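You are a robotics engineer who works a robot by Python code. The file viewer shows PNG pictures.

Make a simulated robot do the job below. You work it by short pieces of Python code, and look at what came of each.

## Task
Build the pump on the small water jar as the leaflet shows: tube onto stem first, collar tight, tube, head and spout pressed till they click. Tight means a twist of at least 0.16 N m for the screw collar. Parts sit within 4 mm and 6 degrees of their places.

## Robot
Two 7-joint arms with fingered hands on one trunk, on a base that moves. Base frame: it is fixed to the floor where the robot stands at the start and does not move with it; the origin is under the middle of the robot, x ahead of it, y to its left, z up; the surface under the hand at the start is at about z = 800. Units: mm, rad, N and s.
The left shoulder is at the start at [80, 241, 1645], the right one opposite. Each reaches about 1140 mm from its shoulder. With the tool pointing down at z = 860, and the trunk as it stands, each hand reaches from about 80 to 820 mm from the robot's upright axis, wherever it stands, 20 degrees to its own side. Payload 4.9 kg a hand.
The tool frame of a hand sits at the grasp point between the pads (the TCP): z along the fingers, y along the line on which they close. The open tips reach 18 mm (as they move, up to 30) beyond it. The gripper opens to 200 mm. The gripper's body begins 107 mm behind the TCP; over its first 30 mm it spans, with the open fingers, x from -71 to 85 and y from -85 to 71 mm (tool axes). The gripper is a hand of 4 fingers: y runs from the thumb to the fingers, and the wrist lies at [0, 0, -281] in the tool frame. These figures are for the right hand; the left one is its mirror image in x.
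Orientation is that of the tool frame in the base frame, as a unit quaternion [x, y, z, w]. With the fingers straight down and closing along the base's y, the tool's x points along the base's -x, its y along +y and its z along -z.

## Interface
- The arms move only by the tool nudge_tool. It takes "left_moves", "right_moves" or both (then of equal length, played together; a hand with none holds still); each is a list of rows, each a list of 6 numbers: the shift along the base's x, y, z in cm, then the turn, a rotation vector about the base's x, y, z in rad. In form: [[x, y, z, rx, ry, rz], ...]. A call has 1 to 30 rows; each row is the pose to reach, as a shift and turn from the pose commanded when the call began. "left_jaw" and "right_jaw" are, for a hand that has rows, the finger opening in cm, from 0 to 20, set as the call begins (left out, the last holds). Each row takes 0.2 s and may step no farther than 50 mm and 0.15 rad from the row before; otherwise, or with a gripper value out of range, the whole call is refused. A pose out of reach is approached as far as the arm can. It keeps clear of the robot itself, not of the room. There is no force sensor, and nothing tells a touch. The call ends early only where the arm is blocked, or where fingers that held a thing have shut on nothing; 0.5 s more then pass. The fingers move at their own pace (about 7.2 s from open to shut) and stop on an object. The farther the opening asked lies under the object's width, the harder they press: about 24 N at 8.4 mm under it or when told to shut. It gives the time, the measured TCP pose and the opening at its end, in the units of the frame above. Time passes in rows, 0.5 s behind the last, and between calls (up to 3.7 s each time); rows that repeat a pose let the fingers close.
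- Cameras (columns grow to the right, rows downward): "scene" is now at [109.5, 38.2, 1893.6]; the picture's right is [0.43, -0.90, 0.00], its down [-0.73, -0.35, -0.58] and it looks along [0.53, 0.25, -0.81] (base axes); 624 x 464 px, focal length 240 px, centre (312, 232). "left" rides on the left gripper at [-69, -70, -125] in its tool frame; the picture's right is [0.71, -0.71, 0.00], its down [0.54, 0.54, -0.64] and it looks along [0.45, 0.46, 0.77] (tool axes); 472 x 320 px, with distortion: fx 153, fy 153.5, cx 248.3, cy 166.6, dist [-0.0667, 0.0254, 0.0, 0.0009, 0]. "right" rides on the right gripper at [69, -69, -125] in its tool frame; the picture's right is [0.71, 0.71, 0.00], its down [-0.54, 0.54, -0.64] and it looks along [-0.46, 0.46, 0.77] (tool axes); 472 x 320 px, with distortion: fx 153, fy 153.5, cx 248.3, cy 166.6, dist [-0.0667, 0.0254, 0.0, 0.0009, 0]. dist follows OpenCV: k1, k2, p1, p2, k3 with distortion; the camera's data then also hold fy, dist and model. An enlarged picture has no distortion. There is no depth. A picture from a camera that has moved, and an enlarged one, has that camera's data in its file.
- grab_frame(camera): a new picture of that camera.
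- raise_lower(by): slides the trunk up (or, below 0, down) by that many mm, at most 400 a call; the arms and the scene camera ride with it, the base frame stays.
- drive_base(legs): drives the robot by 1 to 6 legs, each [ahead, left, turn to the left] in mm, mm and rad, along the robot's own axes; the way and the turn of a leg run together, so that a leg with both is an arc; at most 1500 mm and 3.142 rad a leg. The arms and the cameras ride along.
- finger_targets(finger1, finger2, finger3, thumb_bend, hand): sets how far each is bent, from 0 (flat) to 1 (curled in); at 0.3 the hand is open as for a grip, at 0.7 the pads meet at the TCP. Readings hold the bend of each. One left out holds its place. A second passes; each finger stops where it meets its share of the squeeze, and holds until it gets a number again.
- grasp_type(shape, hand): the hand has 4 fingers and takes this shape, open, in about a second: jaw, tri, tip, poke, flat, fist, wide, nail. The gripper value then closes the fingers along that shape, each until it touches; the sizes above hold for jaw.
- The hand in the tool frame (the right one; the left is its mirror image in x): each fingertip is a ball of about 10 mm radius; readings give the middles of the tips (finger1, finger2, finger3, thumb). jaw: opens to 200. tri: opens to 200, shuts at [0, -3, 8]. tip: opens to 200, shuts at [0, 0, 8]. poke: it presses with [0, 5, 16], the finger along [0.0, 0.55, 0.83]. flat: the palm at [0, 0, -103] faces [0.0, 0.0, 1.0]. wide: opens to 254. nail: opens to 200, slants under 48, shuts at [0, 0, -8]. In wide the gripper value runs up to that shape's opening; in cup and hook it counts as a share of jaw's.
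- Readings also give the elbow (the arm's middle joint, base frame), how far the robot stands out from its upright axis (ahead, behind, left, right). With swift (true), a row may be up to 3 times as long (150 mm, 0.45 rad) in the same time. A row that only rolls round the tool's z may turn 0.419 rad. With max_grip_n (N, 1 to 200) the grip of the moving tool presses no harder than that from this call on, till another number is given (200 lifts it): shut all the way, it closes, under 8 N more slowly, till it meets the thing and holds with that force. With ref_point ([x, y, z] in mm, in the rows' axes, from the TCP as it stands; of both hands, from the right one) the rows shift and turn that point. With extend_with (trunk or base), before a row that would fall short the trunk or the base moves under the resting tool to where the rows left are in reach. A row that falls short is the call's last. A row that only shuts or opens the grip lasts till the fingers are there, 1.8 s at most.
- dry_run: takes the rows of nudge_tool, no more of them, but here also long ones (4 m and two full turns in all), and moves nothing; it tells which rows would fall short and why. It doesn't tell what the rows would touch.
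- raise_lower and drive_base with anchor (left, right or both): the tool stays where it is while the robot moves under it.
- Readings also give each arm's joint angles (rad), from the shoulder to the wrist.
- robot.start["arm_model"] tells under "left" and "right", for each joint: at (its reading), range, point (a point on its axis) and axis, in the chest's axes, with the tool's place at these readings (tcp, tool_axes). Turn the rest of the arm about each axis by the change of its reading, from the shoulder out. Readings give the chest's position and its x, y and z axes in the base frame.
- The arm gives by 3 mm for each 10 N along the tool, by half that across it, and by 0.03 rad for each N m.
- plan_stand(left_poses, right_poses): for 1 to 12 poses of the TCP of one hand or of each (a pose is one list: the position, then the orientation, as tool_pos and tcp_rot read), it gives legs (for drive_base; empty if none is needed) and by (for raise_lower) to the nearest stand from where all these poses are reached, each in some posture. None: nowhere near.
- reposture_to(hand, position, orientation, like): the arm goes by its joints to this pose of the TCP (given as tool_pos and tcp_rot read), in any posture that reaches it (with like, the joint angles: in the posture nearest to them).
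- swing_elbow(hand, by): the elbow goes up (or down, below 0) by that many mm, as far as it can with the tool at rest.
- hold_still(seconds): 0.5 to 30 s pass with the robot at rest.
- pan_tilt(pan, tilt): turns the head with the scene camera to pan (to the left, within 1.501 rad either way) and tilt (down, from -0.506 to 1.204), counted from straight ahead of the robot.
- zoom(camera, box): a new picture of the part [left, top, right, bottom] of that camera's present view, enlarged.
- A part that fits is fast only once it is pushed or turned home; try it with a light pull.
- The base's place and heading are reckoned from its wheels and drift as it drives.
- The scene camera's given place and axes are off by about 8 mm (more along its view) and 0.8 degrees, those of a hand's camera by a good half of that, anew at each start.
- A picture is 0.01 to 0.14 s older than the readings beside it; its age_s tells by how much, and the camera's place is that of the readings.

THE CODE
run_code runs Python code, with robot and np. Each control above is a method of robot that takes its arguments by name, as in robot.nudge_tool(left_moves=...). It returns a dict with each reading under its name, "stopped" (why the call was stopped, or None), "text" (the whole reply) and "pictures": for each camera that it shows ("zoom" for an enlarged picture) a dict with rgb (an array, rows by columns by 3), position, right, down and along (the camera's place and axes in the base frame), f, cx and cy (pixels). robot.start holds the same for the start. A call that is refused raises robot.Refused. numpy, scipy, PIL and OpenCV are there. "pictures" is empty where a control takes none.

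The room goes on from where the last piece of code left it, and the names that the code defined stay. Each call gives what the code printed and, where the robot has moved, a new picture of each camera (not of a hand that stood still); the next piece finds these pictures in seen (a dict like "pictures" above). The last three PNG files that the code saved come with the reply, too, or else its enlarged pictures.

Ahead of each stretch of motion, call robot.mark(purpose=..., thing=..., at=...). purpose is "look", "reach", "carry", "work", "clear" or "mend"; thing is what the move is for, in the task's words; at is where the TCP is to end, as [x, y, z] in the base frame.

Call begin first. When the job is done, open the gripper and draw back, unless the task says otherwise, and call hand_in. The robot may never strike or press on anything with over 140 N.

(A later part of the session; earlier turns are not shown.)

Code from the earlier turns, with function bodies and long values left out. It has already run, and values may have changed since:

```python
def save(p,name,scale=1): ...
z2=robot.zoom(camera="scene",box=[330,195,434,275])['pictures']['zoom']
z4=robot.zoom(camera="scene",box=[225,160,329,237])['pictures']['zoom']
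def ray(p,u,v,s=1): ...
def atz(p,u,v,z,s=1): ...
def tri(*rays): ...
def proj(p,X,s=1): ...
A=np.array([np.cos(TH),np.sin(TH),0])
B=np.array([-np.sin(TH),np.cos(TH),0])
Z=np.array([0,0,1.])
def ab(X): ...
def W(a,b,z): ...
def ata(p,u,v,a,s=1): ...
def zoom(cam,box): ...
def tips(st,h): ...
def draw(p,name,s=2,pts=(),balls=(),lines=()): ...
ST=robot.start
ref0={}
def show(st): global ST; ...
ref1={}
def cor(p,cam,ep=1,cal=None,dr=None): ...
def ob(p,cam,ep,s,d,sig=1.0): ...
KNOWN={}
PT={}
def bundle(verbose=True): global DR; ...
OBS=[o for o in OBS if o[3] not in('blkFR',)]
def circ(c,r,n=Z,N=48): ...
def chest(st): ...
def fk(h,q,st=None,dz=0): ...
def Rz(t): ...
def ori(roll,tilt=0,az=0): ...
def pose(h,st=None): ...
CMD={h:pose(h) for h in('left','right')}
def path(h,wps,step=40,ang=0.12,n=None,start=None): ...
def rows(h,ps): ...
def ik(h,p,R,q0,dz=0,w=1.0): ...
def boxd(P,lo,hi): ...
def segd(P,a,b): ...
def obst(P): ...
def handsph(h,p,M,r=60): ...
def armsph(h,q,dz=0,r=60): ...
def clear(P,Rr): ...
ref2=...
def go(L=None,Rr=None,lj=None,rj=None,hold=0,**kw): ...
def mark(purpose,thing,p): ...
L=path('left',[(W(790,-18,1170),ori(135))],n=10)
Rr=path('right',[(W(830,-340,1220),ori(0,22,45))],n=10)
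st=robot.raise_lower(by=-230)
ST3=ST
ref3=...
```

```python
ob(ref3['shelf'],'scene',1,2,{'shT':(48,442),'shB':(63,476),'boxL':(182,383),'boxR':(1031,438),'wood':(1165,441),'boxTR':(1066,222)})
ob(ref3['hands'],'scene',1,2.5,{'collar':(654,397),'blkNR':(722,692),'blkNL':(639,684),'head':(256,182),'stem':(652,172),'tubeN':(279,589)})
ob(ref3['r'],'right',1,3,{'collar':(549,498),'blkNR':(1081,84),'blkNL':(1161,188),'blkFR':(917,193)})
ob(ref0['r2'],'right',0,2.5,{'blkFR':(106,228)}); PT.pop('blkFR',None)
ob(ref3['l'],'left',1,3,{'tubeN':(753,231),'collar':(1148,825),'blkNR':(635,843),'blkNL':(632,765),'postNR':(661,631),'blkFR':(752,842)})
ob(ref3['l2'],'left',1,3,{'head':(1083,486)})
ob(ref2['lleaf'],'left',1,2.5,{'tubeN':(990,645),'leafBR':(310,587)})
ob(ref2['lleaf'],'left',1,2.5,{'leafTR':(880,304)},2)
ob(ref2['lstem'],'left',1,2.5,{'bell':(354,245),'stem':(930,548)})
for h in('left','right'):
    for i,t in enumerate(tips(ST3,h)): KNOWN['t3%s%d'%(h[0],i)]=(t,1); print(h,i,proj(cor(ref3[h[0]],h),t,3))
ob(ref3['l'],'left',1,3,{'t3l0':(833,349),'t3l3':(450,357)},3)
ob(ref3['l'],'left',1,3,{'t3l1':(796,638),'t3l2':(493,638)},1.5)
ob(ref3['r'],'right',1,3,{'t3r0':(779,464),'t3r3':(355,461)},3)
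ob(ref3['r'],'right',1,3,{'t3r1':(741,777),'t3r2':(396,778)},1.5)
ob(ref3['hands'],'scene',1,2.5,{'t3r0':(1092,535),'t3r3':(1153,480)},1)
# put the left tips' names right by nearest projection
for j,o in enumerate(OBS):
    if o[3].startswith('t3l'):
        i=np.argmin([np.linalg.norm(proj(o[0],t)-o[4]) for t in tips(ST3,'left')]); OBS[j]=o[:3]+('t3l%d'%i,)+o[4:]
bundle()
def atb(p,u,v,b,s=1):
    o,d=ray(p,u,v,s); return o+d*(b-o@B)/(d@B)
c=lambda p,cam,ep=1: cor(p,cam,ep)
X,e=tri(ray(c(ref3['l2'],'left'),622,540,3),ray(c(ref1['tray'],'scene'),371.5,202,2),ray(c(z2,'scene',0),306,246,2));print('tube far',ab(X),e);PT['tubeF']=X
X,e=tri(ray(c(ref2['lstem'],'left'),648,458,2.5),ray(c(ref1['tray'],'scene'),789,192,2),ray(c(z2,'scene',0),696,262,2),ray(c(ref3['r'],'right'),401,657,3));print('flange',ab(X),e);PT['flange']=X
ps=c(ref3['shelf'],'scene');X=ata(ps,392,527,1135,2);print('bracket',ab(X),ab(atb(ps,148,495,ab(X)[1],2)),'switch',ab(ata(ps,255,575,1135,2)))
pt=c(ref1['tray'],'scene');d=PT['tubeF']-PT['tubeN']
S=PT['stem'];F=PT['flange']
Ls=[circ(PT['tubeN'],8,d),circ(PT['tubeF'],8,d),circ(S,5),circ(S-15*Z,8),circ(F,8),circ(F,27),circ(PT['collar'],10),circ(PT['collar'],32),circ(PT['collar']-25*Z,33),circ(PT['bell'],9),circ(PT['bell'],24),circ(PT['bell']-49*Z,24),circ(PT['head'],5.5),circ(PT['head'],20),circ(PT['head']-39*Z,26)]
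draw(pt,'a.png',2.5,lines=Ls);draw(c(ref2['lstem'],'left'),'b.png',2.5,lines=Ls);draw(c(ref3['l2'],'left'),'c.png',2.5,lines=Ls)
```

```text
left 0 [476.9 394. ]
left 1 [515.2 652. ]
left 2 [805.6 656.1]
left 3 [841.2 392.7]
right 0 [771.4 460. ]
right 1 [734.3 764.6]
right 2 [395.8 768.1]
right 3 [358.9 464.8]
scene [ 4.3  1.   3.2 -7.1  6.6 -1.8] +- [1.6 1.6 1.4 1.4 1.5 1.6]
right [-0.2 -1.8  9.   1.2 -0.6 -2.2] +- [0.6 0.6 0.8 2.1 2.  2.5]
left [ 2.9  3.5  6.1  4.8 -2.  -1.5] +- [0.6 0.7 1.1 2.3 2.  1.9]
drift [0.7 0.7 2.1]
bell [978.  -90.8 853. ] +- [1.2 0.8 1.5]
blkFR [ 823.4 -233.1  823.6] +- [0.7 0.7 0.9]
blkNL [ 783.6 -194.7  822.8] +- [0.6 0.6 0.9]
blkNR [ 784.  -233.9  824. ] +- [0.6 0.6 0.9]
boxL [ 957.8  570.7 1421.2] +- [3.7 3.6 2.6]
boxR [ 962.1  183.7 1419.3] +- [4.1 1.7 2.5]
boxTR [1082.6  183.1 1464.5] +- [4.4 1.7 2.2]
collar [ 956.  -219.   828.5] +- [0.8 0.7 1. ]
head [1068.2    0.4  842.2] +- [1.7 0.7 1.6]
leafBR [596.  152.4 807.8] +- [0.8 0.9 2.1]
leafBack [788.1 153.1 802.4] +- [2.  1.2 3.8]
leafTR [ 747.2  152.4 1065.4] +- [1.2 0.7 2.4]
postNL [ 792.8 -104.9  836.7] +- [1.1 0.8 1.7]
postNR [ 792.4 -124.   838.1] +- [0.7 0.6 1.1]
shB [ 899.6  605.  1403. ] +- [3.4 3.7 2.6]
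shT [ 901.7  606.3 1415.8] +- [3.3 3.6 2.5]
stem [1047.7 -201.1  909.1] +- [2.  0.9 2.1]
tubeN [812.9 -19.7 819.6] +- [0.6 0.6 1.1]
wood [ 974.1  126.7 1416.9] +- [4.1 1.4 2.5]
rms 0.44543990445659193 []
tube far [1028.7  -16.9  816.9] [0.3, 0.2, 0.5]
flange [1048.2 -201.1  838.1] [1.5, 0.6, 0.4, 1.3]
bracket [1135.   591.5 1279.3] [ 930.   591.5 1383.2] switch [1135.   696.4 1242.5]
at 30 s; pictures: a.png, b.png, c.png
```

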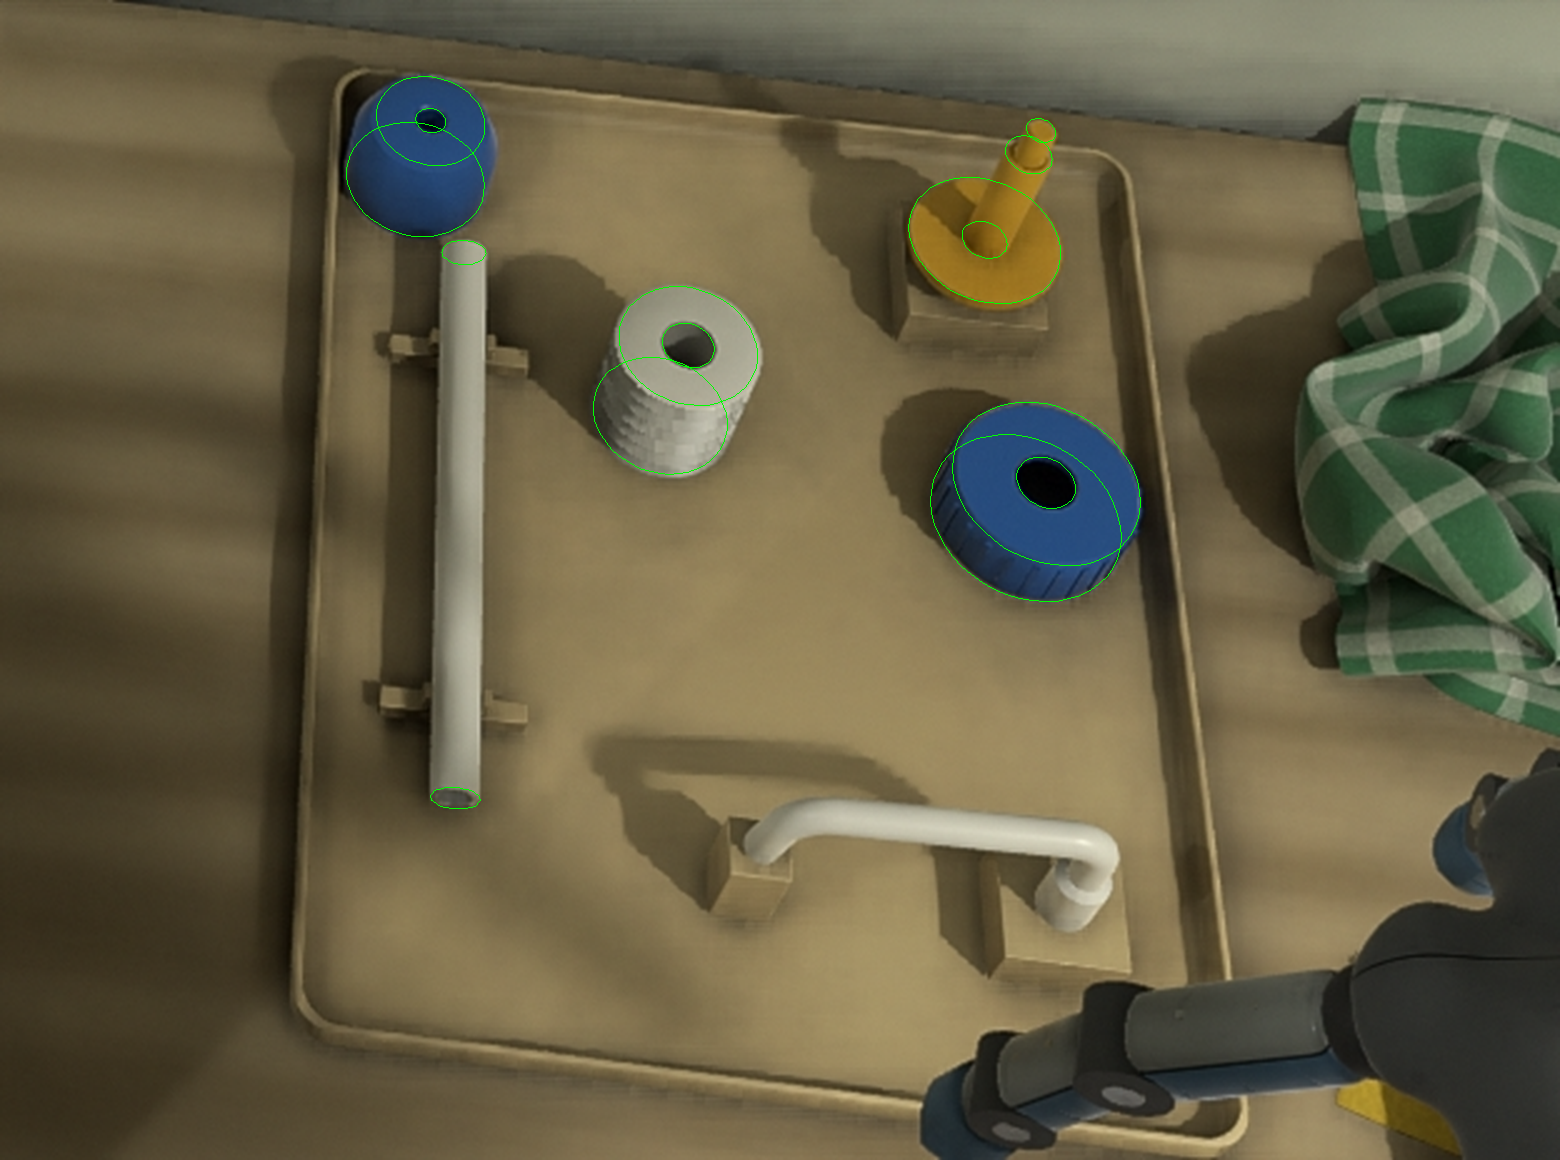

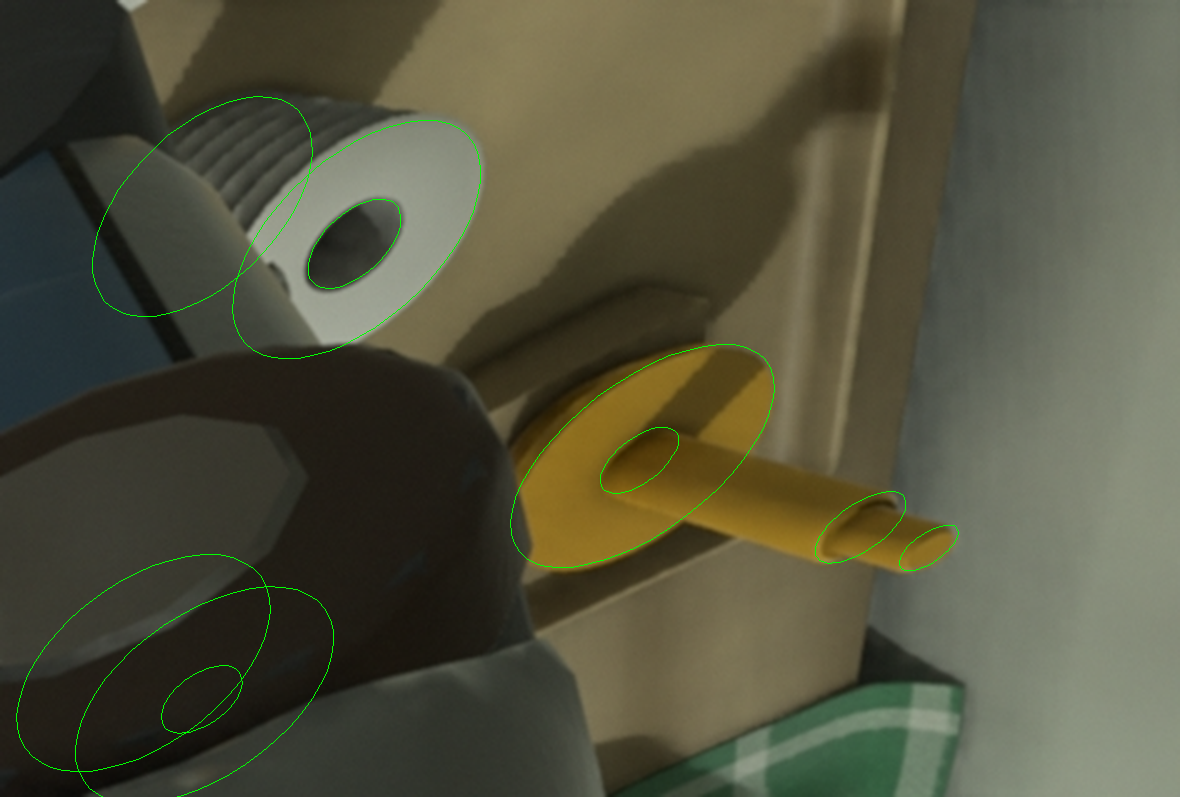

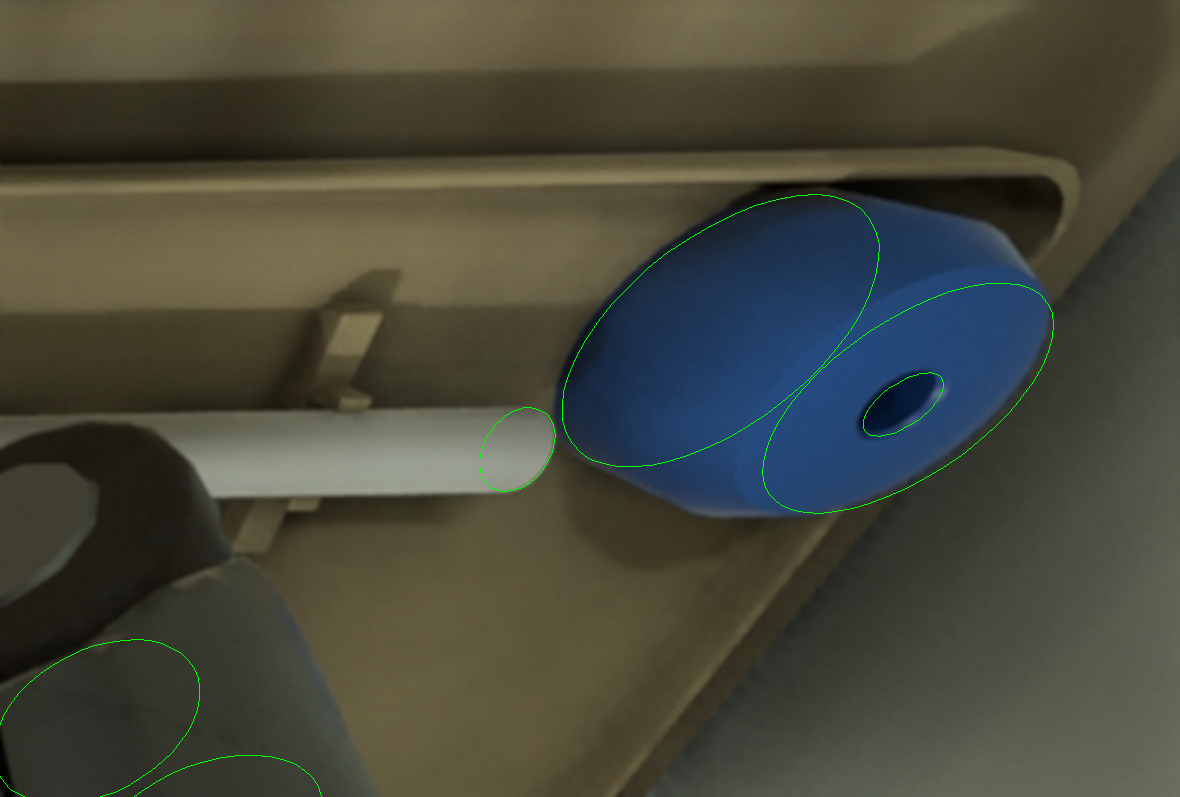

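```python
def tcp(ring,R,d=8): return np.array(ring)-R.apply([0,0,d])
RL=ori(135.75); GL=W(918,-18.3,817.8)
RS=ori(0,22,45); GS=W(1048,-201.1,868)
L=path('left',[(tcp(GL+50*Z-8*A,RL),RL),(tcp(GL+18*Z,RL),RL),(tcp(GL,RL),RL)],n=14)
Rr=path('right',[(tcp(GS+75*Z-12*A-8*B,RS),RS),(tcp(GS+45*Z,RS),RS),(tcp(GS,RS),RS)],n=14)
print(robot.dry_run(left_moves=rows('left',L),right_moves=rows('right',Rr))['text'][:300])
mark('reach','tube and stem',tcp(GL,RL))
st=go(L,Rr)
for h in CMD: print(clear(*armsph(h,ST[h+'_joint angles'],r=35)))
def Zm(cam,box): return cor(zoom(cam,box),cam)
def zat(cam,X,w=100):
    p=robot.grab_frame(camera=cam)['pictures'][cam]; q=cor(p,cam); d=np.array(X)-q['position']; x,y=d@q['right']/(d@q['along']),d@q['down']/(d@q['along'])
    if cam!='scene': r2=x*x+y*y;k=1-.0667*r2+.0254*r2*r2;x*=k;y*=k
    u,v=x*p['f']+p['cx'],y*p['f']+p['cy'];H,Wd=p['rgb'].shape[:2];h=w*H/Wd
    u=np.clip(u,w/2,Wd-w/2);v=np.clip(v,h/2,H-h/2)
    raw=zoom(cam,[u-w/2,v-h/2,u+w/2,v+h/2]);q=cor(raw,cam);q['raw']=raw;q['cam']=cam;return q
pl=zat('left',GL,280);pr=zat('right',GS,160)
draw(pl,'a.png',2.5,lines=Ls[:2]+Ls[9:12],balls=[(t,10) for t in tips(ST,'left')]);draw(pr,'b.png',2.5,lines=Ls[2:6],balls=[(t,10) for t in tips(ST,'right')])
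```

```text
every row is in reach
left fingertips at the last pose, as now bent (base frame): [[874.0, 183.0, 819.0], [885.0, 135.0, 819.0], [932.0, 145.0, 819.0], [922.0, 193.0, 819.0]]
right fingertips at the last pose, as now bent (base frame): [[1036.0, 6.0, 860.0], [1059.0, 41.0, 877.0], [1097.0, 16.0, 877
t 34.0 stopped None base [171.5, 155.3, 0.402] chest z 1413.2
left abz [918.4 -20.1 825. ] zax [-0.004, 0.005, -1.0] yax [-0.696, -0.718, -0.0] open 49.7 q [-0.38, 1.19, -1.58, 0.65, 1.34, -1.26, -1.47] elb [ 632.3  255.1 1246.9]
right abz [1045.8 -204.3  875.5] zax [0.263, 0.266, -0.927] yax [-0.036, 0.963, 0.266] open 44.5 q [1.15, 1.33, -1.9, 1.38, 1.51, -0.84, -1.12] elb [ 612.  -429.  1292.1]
left err [ 0.4 -1.8 -0.8] [4.6 4.4 2.8] tips [[-35.0, 0.3, 8.0], [0.0, 33.6, 8.8], [33.6, -0.3, 7.8], [-0.3, -35.0, 7.9]]
right err [-0.1 -1.1  0.1] [0.6 1.5 0.2] tips [[32.1, 0.1, 7.9], [-0.1, 32.0, 8.2], [-32.4, 0.8, 8.4], [-0.5, -31.5, 8.2]]
{'shelf': 203, 'wall': 150, 'table': 22, 'leaf': 74, 'jar': 247}
{'shelf': 163, 'wall': 28, 'table': 57, 'leaf': 395, 'jar': 500}
at 34 s; pictures: scene, right, left, a.png, b.png
```

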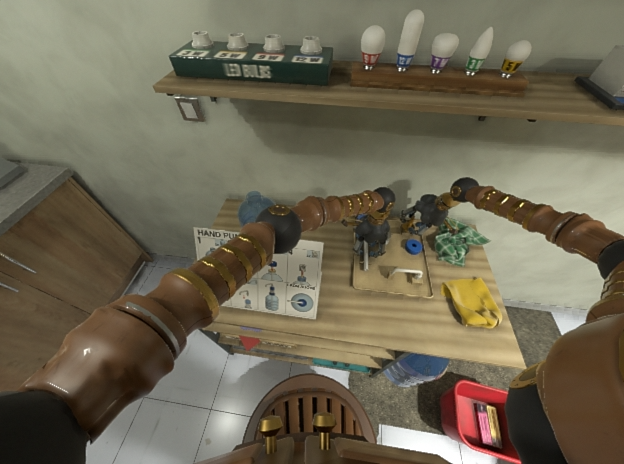

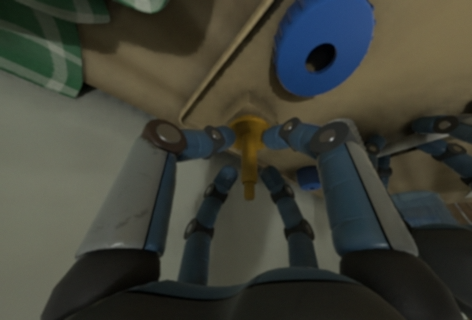

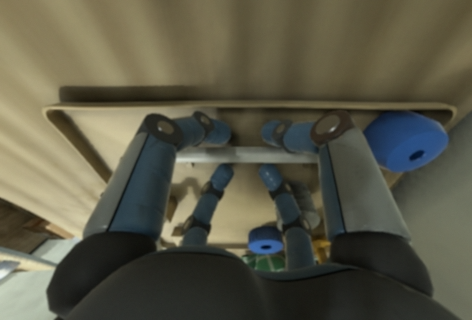

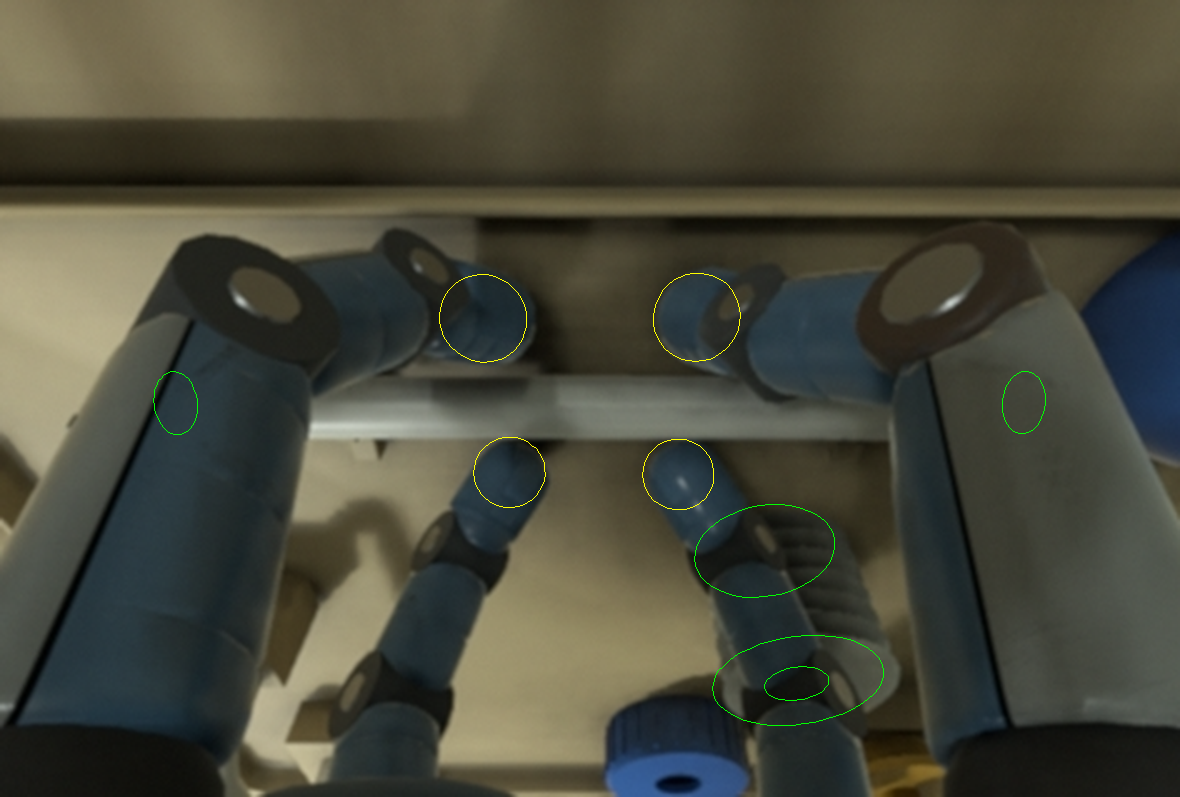

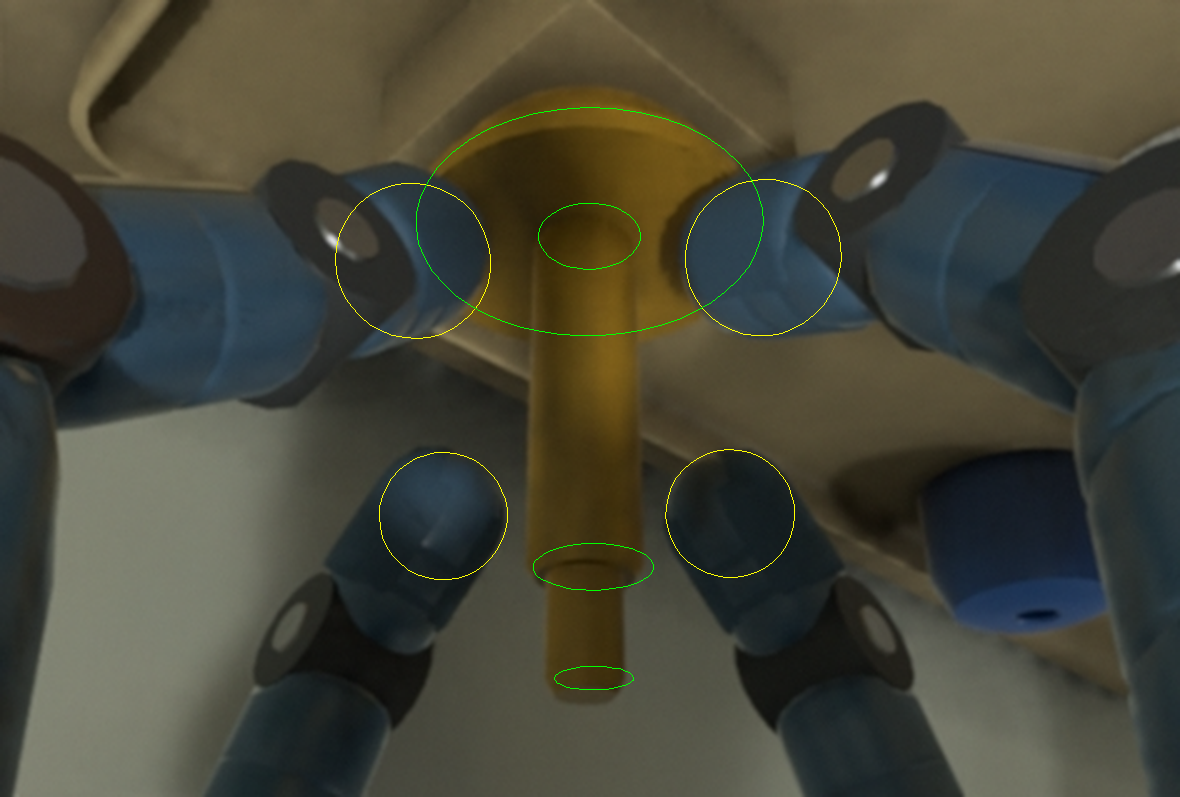

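```python
ST4=ST
ref4={'jar':zat('scene',W(934,431,1000),104),'rcollar':zat('right',PT['collar'],130),'rstem':pr,'l':pl}
mark('reach','tube and stem',CMD['left'][0])
st=go([CMD['left']],[CMD['right']],lj=0,rj=0,hold=2)
pl=zat('left',GL,200);pr=zat('right',GS,160)
draw(pl,'a.png',2,lines=Ls[:2],balls=[(t,10) for t in tips(ST,'left')]);draw(pr,'b.png',2.5,lines=Ls[2:6],balls=[(t,10) for t in tips(ST,'right')]);draw(ref4['jar'],'c.png',2)
```

```text
t 38.7 stopped None base [171.5, 155.3, 0.402] chest z 1413.2
left abz [918.8 -17.7 825.6] zax [-0.004, 0.005, -1.0] yax [-0.696, -0.718, -0.0] open 1.4 q [-0.37, 1.18, -1.58, 0.66, 1.34, -1.26, -1.46] elb [ 633.5  257.2 1243.9]
right abz [1045.9 -204.2  875.8] zax [0.263, 0.264, -0.928] yax [-0.036, 0.964, 0.264] open 9.3 q [1.14, 1.33, -1.9, 1.38, 1.5, -0.85, -1.12] elb [ 611.4 -427.2 1293. ]
left err [ 0.8  0.6 -0.2] [4.6 4.4 2.8] tips [[-6.9, -1.3, 10.5], [0.8, 10.4, 8.5], [9.3, -0.6, 8.9], [0.0, -11.6, 6.1]]
right err [ 0.  -0.9  0.4] [-1.3  1.7  0. ] tips [[15.2, 1.0, 7.3], [0.3, 17.9, 8.9], [-14.4, 0.0, 6.9], [-0.5, -10.2, 8.2]]
at 39 s; pictures: scene, right, left, a.png, b.png, c.png
```

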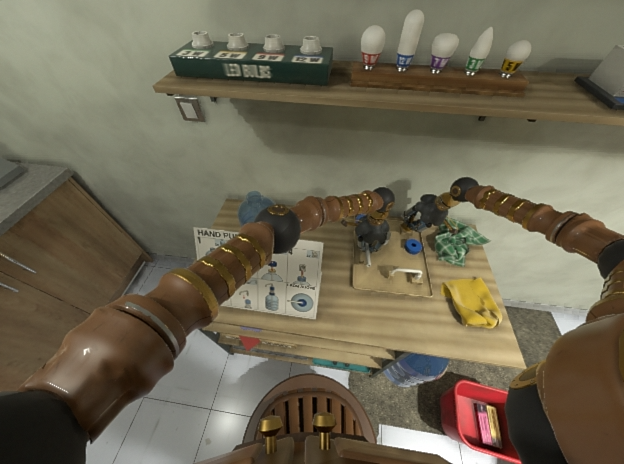

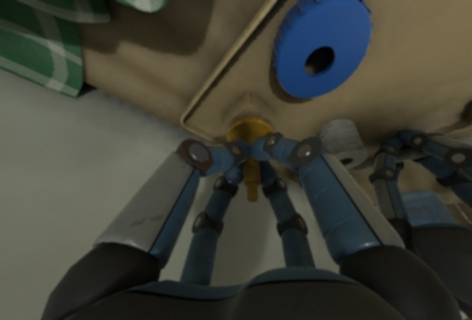

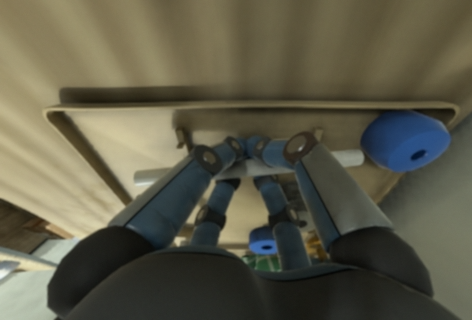

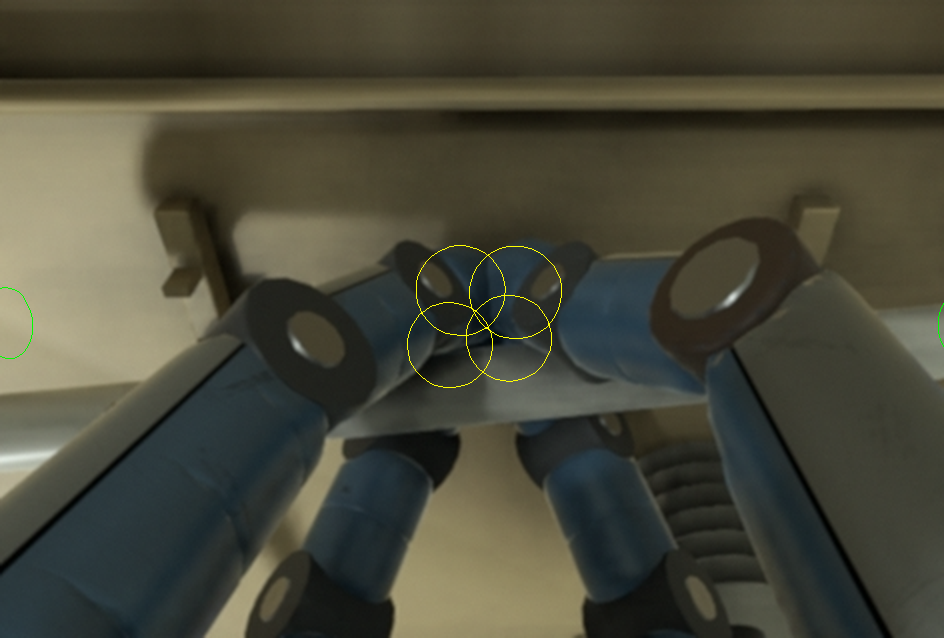

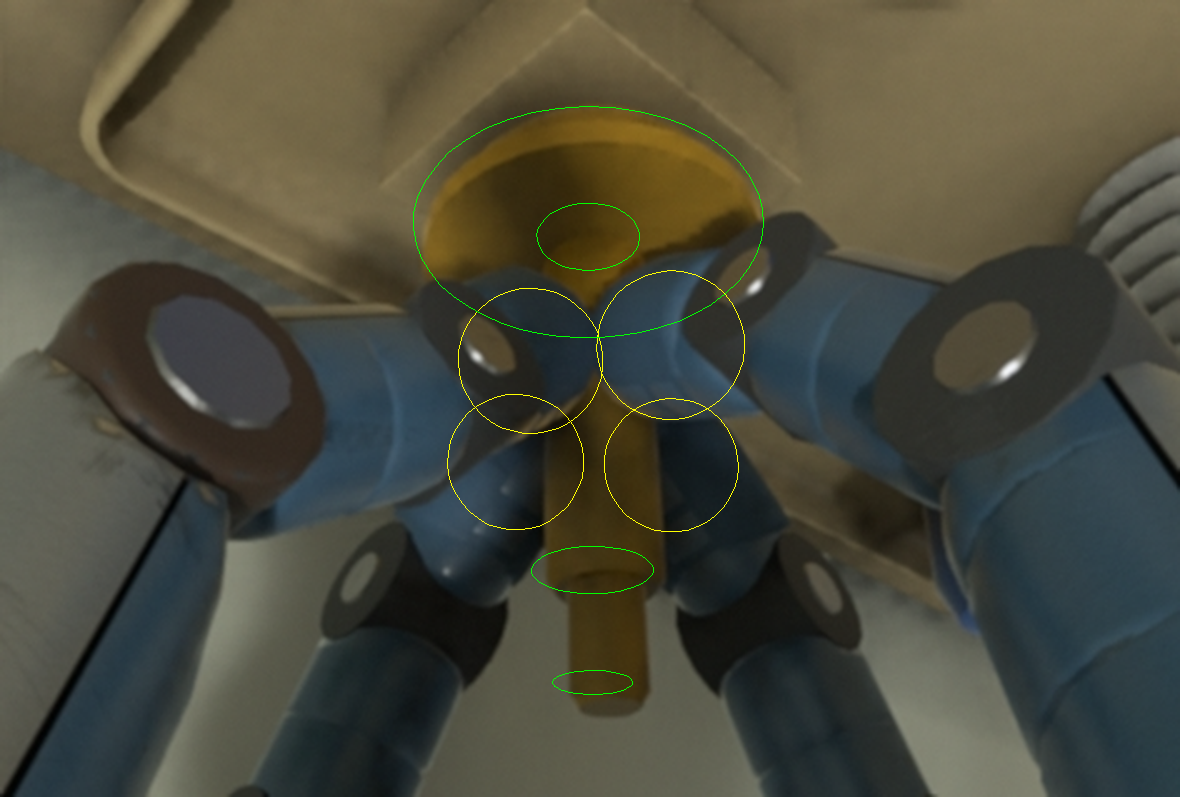

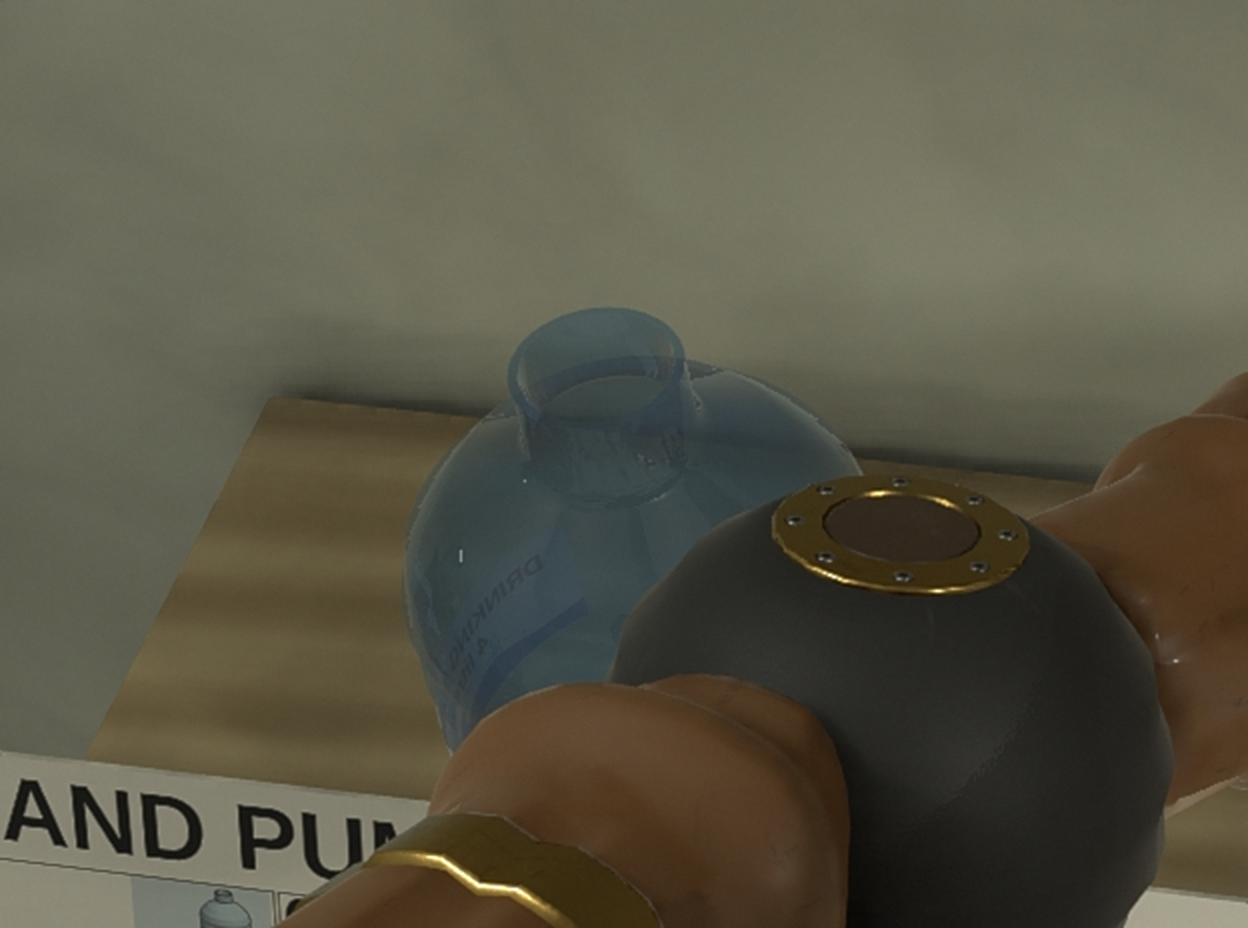

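```python
pl=zat('left',GL,280);ps=zat('scene',W(880,-18,830),104);pr=zat('right',GL,130)
draw(pl,'a.png',2.5,lines=Ls[:2]);draw(ps,'b.png',2,lines=Ls[:2]);draw(pr,'c.png',2,lines=Ls[:2])
print(ST['left_bend'],ST['right_bend'])
X,e=tri(ray(ref4['jar'],597,367,2),ray(cor(z4,'scene',0),540,294,2));print('jar mouth',ab(X),e);JM=X
```

```text
[0.7, 0.69, 0.7, 0.68] [0.69, 0.67, 0.69, 0.69]
jar mouth [ 969.6  450.4 1006.9] [0.1, 0.1]
at 39 s; pictures: a.png, b.png, c.png
```

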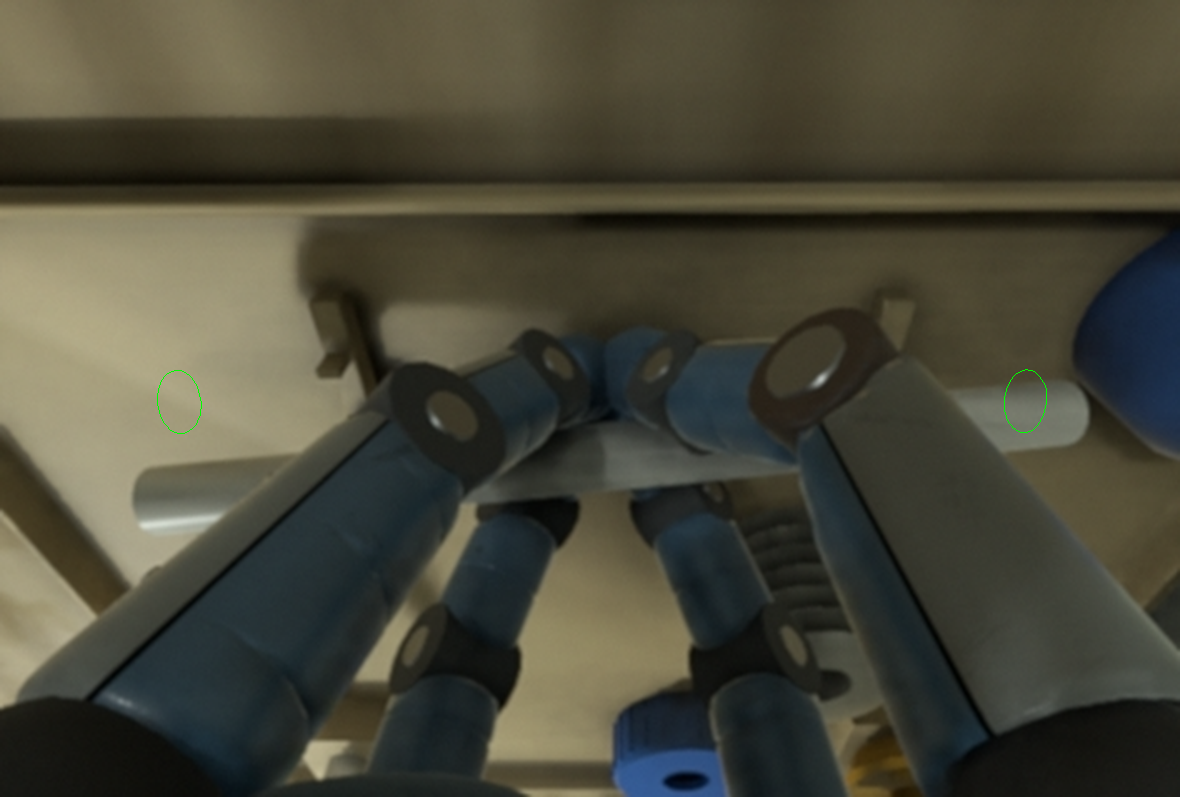

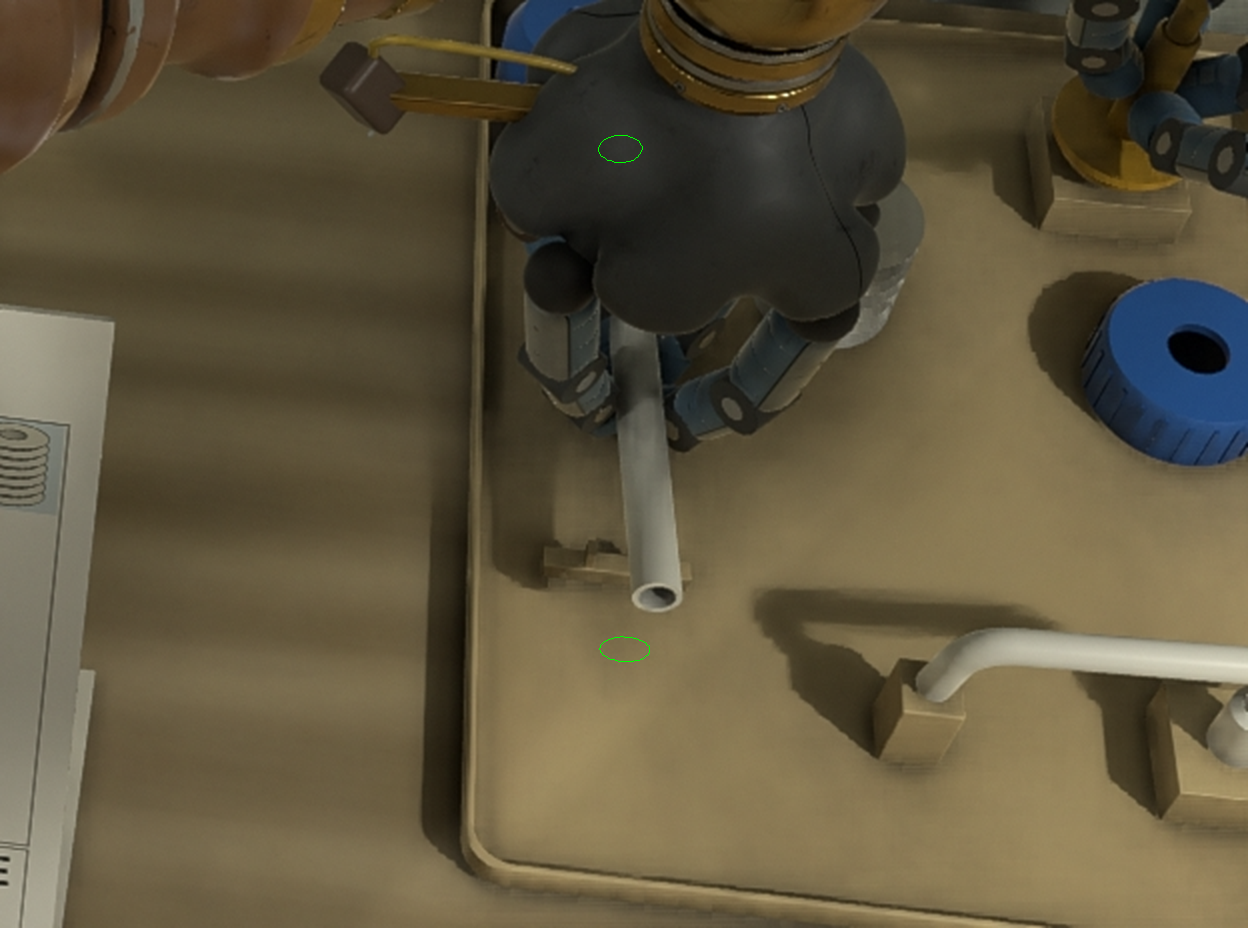

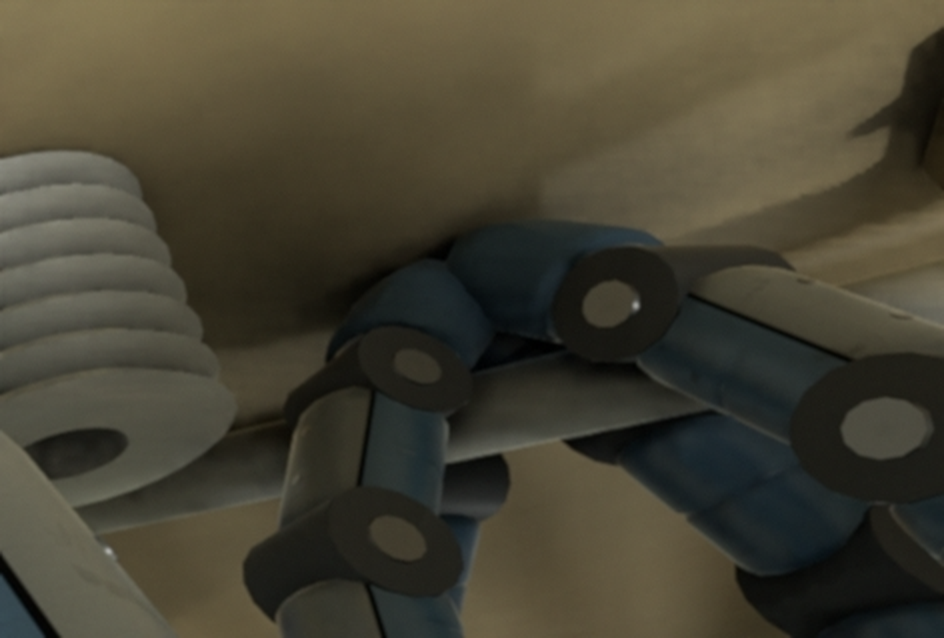

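```python
mark('mend','tube',CMD['left'][0])
st=go([(CMD['left'][0]+1.5*Z-0.6*B,RL)],None,lj=44)
pl=zat('left',GL,280);ps=zat('scene',W(880,-18,830),104);pr=zat('right',GL,130)
bl=[(t,10) for t in tips(ST,'left')]
tl=[[PT['tubeN'],PT['tubeF']]]
draw(pl,'a.png',2.5,lines=Ls[:2]+tl,balls=bl);draw(ps,'b.png',2,lines=Ls[:2]+tl,balls=bl);draw(pr,'c.png',2.5,lines=Ls[:2]+tl,balls=bl)
print(ST['right_fingertips'],[ab(t) for t in tips(ST,'left')])
```

```text
t 39.4 stopped None base [171.5, 155.3, 0.402] chest z 1413.2
left abz [919.3 -18.5 827.3] zax [-0.004, 0.005, -1.0] yax [-0.696, -0.718, -0.0] open 7.5 q [-0.37, 1.19, -1.58, 0.66, 1.33, -1.26, -1.46] elb [ 634.1  255.8 1242. ]
right abz [1045.9 -204.2  875.7] zax [0.263, 0.264, -0.928] yax [-0.036, 0.964, 0.264] open 9.3 q [1.14, 1.33, -1.9, 1.38, 1.51, -0.85, -1.12] elb [ 611.4 -427.2 1293. ]
left err [1.3 0.4 0. ] [4.6 4.4 2.8] tips [[-10.7, -1.0, 9.1], [1.5, 14.7, 9.6], [11.5, -2.4, 7.9], [0.8, -15.5, 6.8]]
[[15.1, -0.5, 6.7], [0.3, 17.9, 8.9], [-14.4, 0.0, 6.9], [-0.3, -11.9, 7.6]] [array([912.3, -10.3, 818.3]), array([910.2, -30.1, 817.7]), array([929.2, -24.8, 819.3]), array([930.7,  -7.9, 820.5])]
at 40 s; pictures: scene, left, a.png, b.png, c.png
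```

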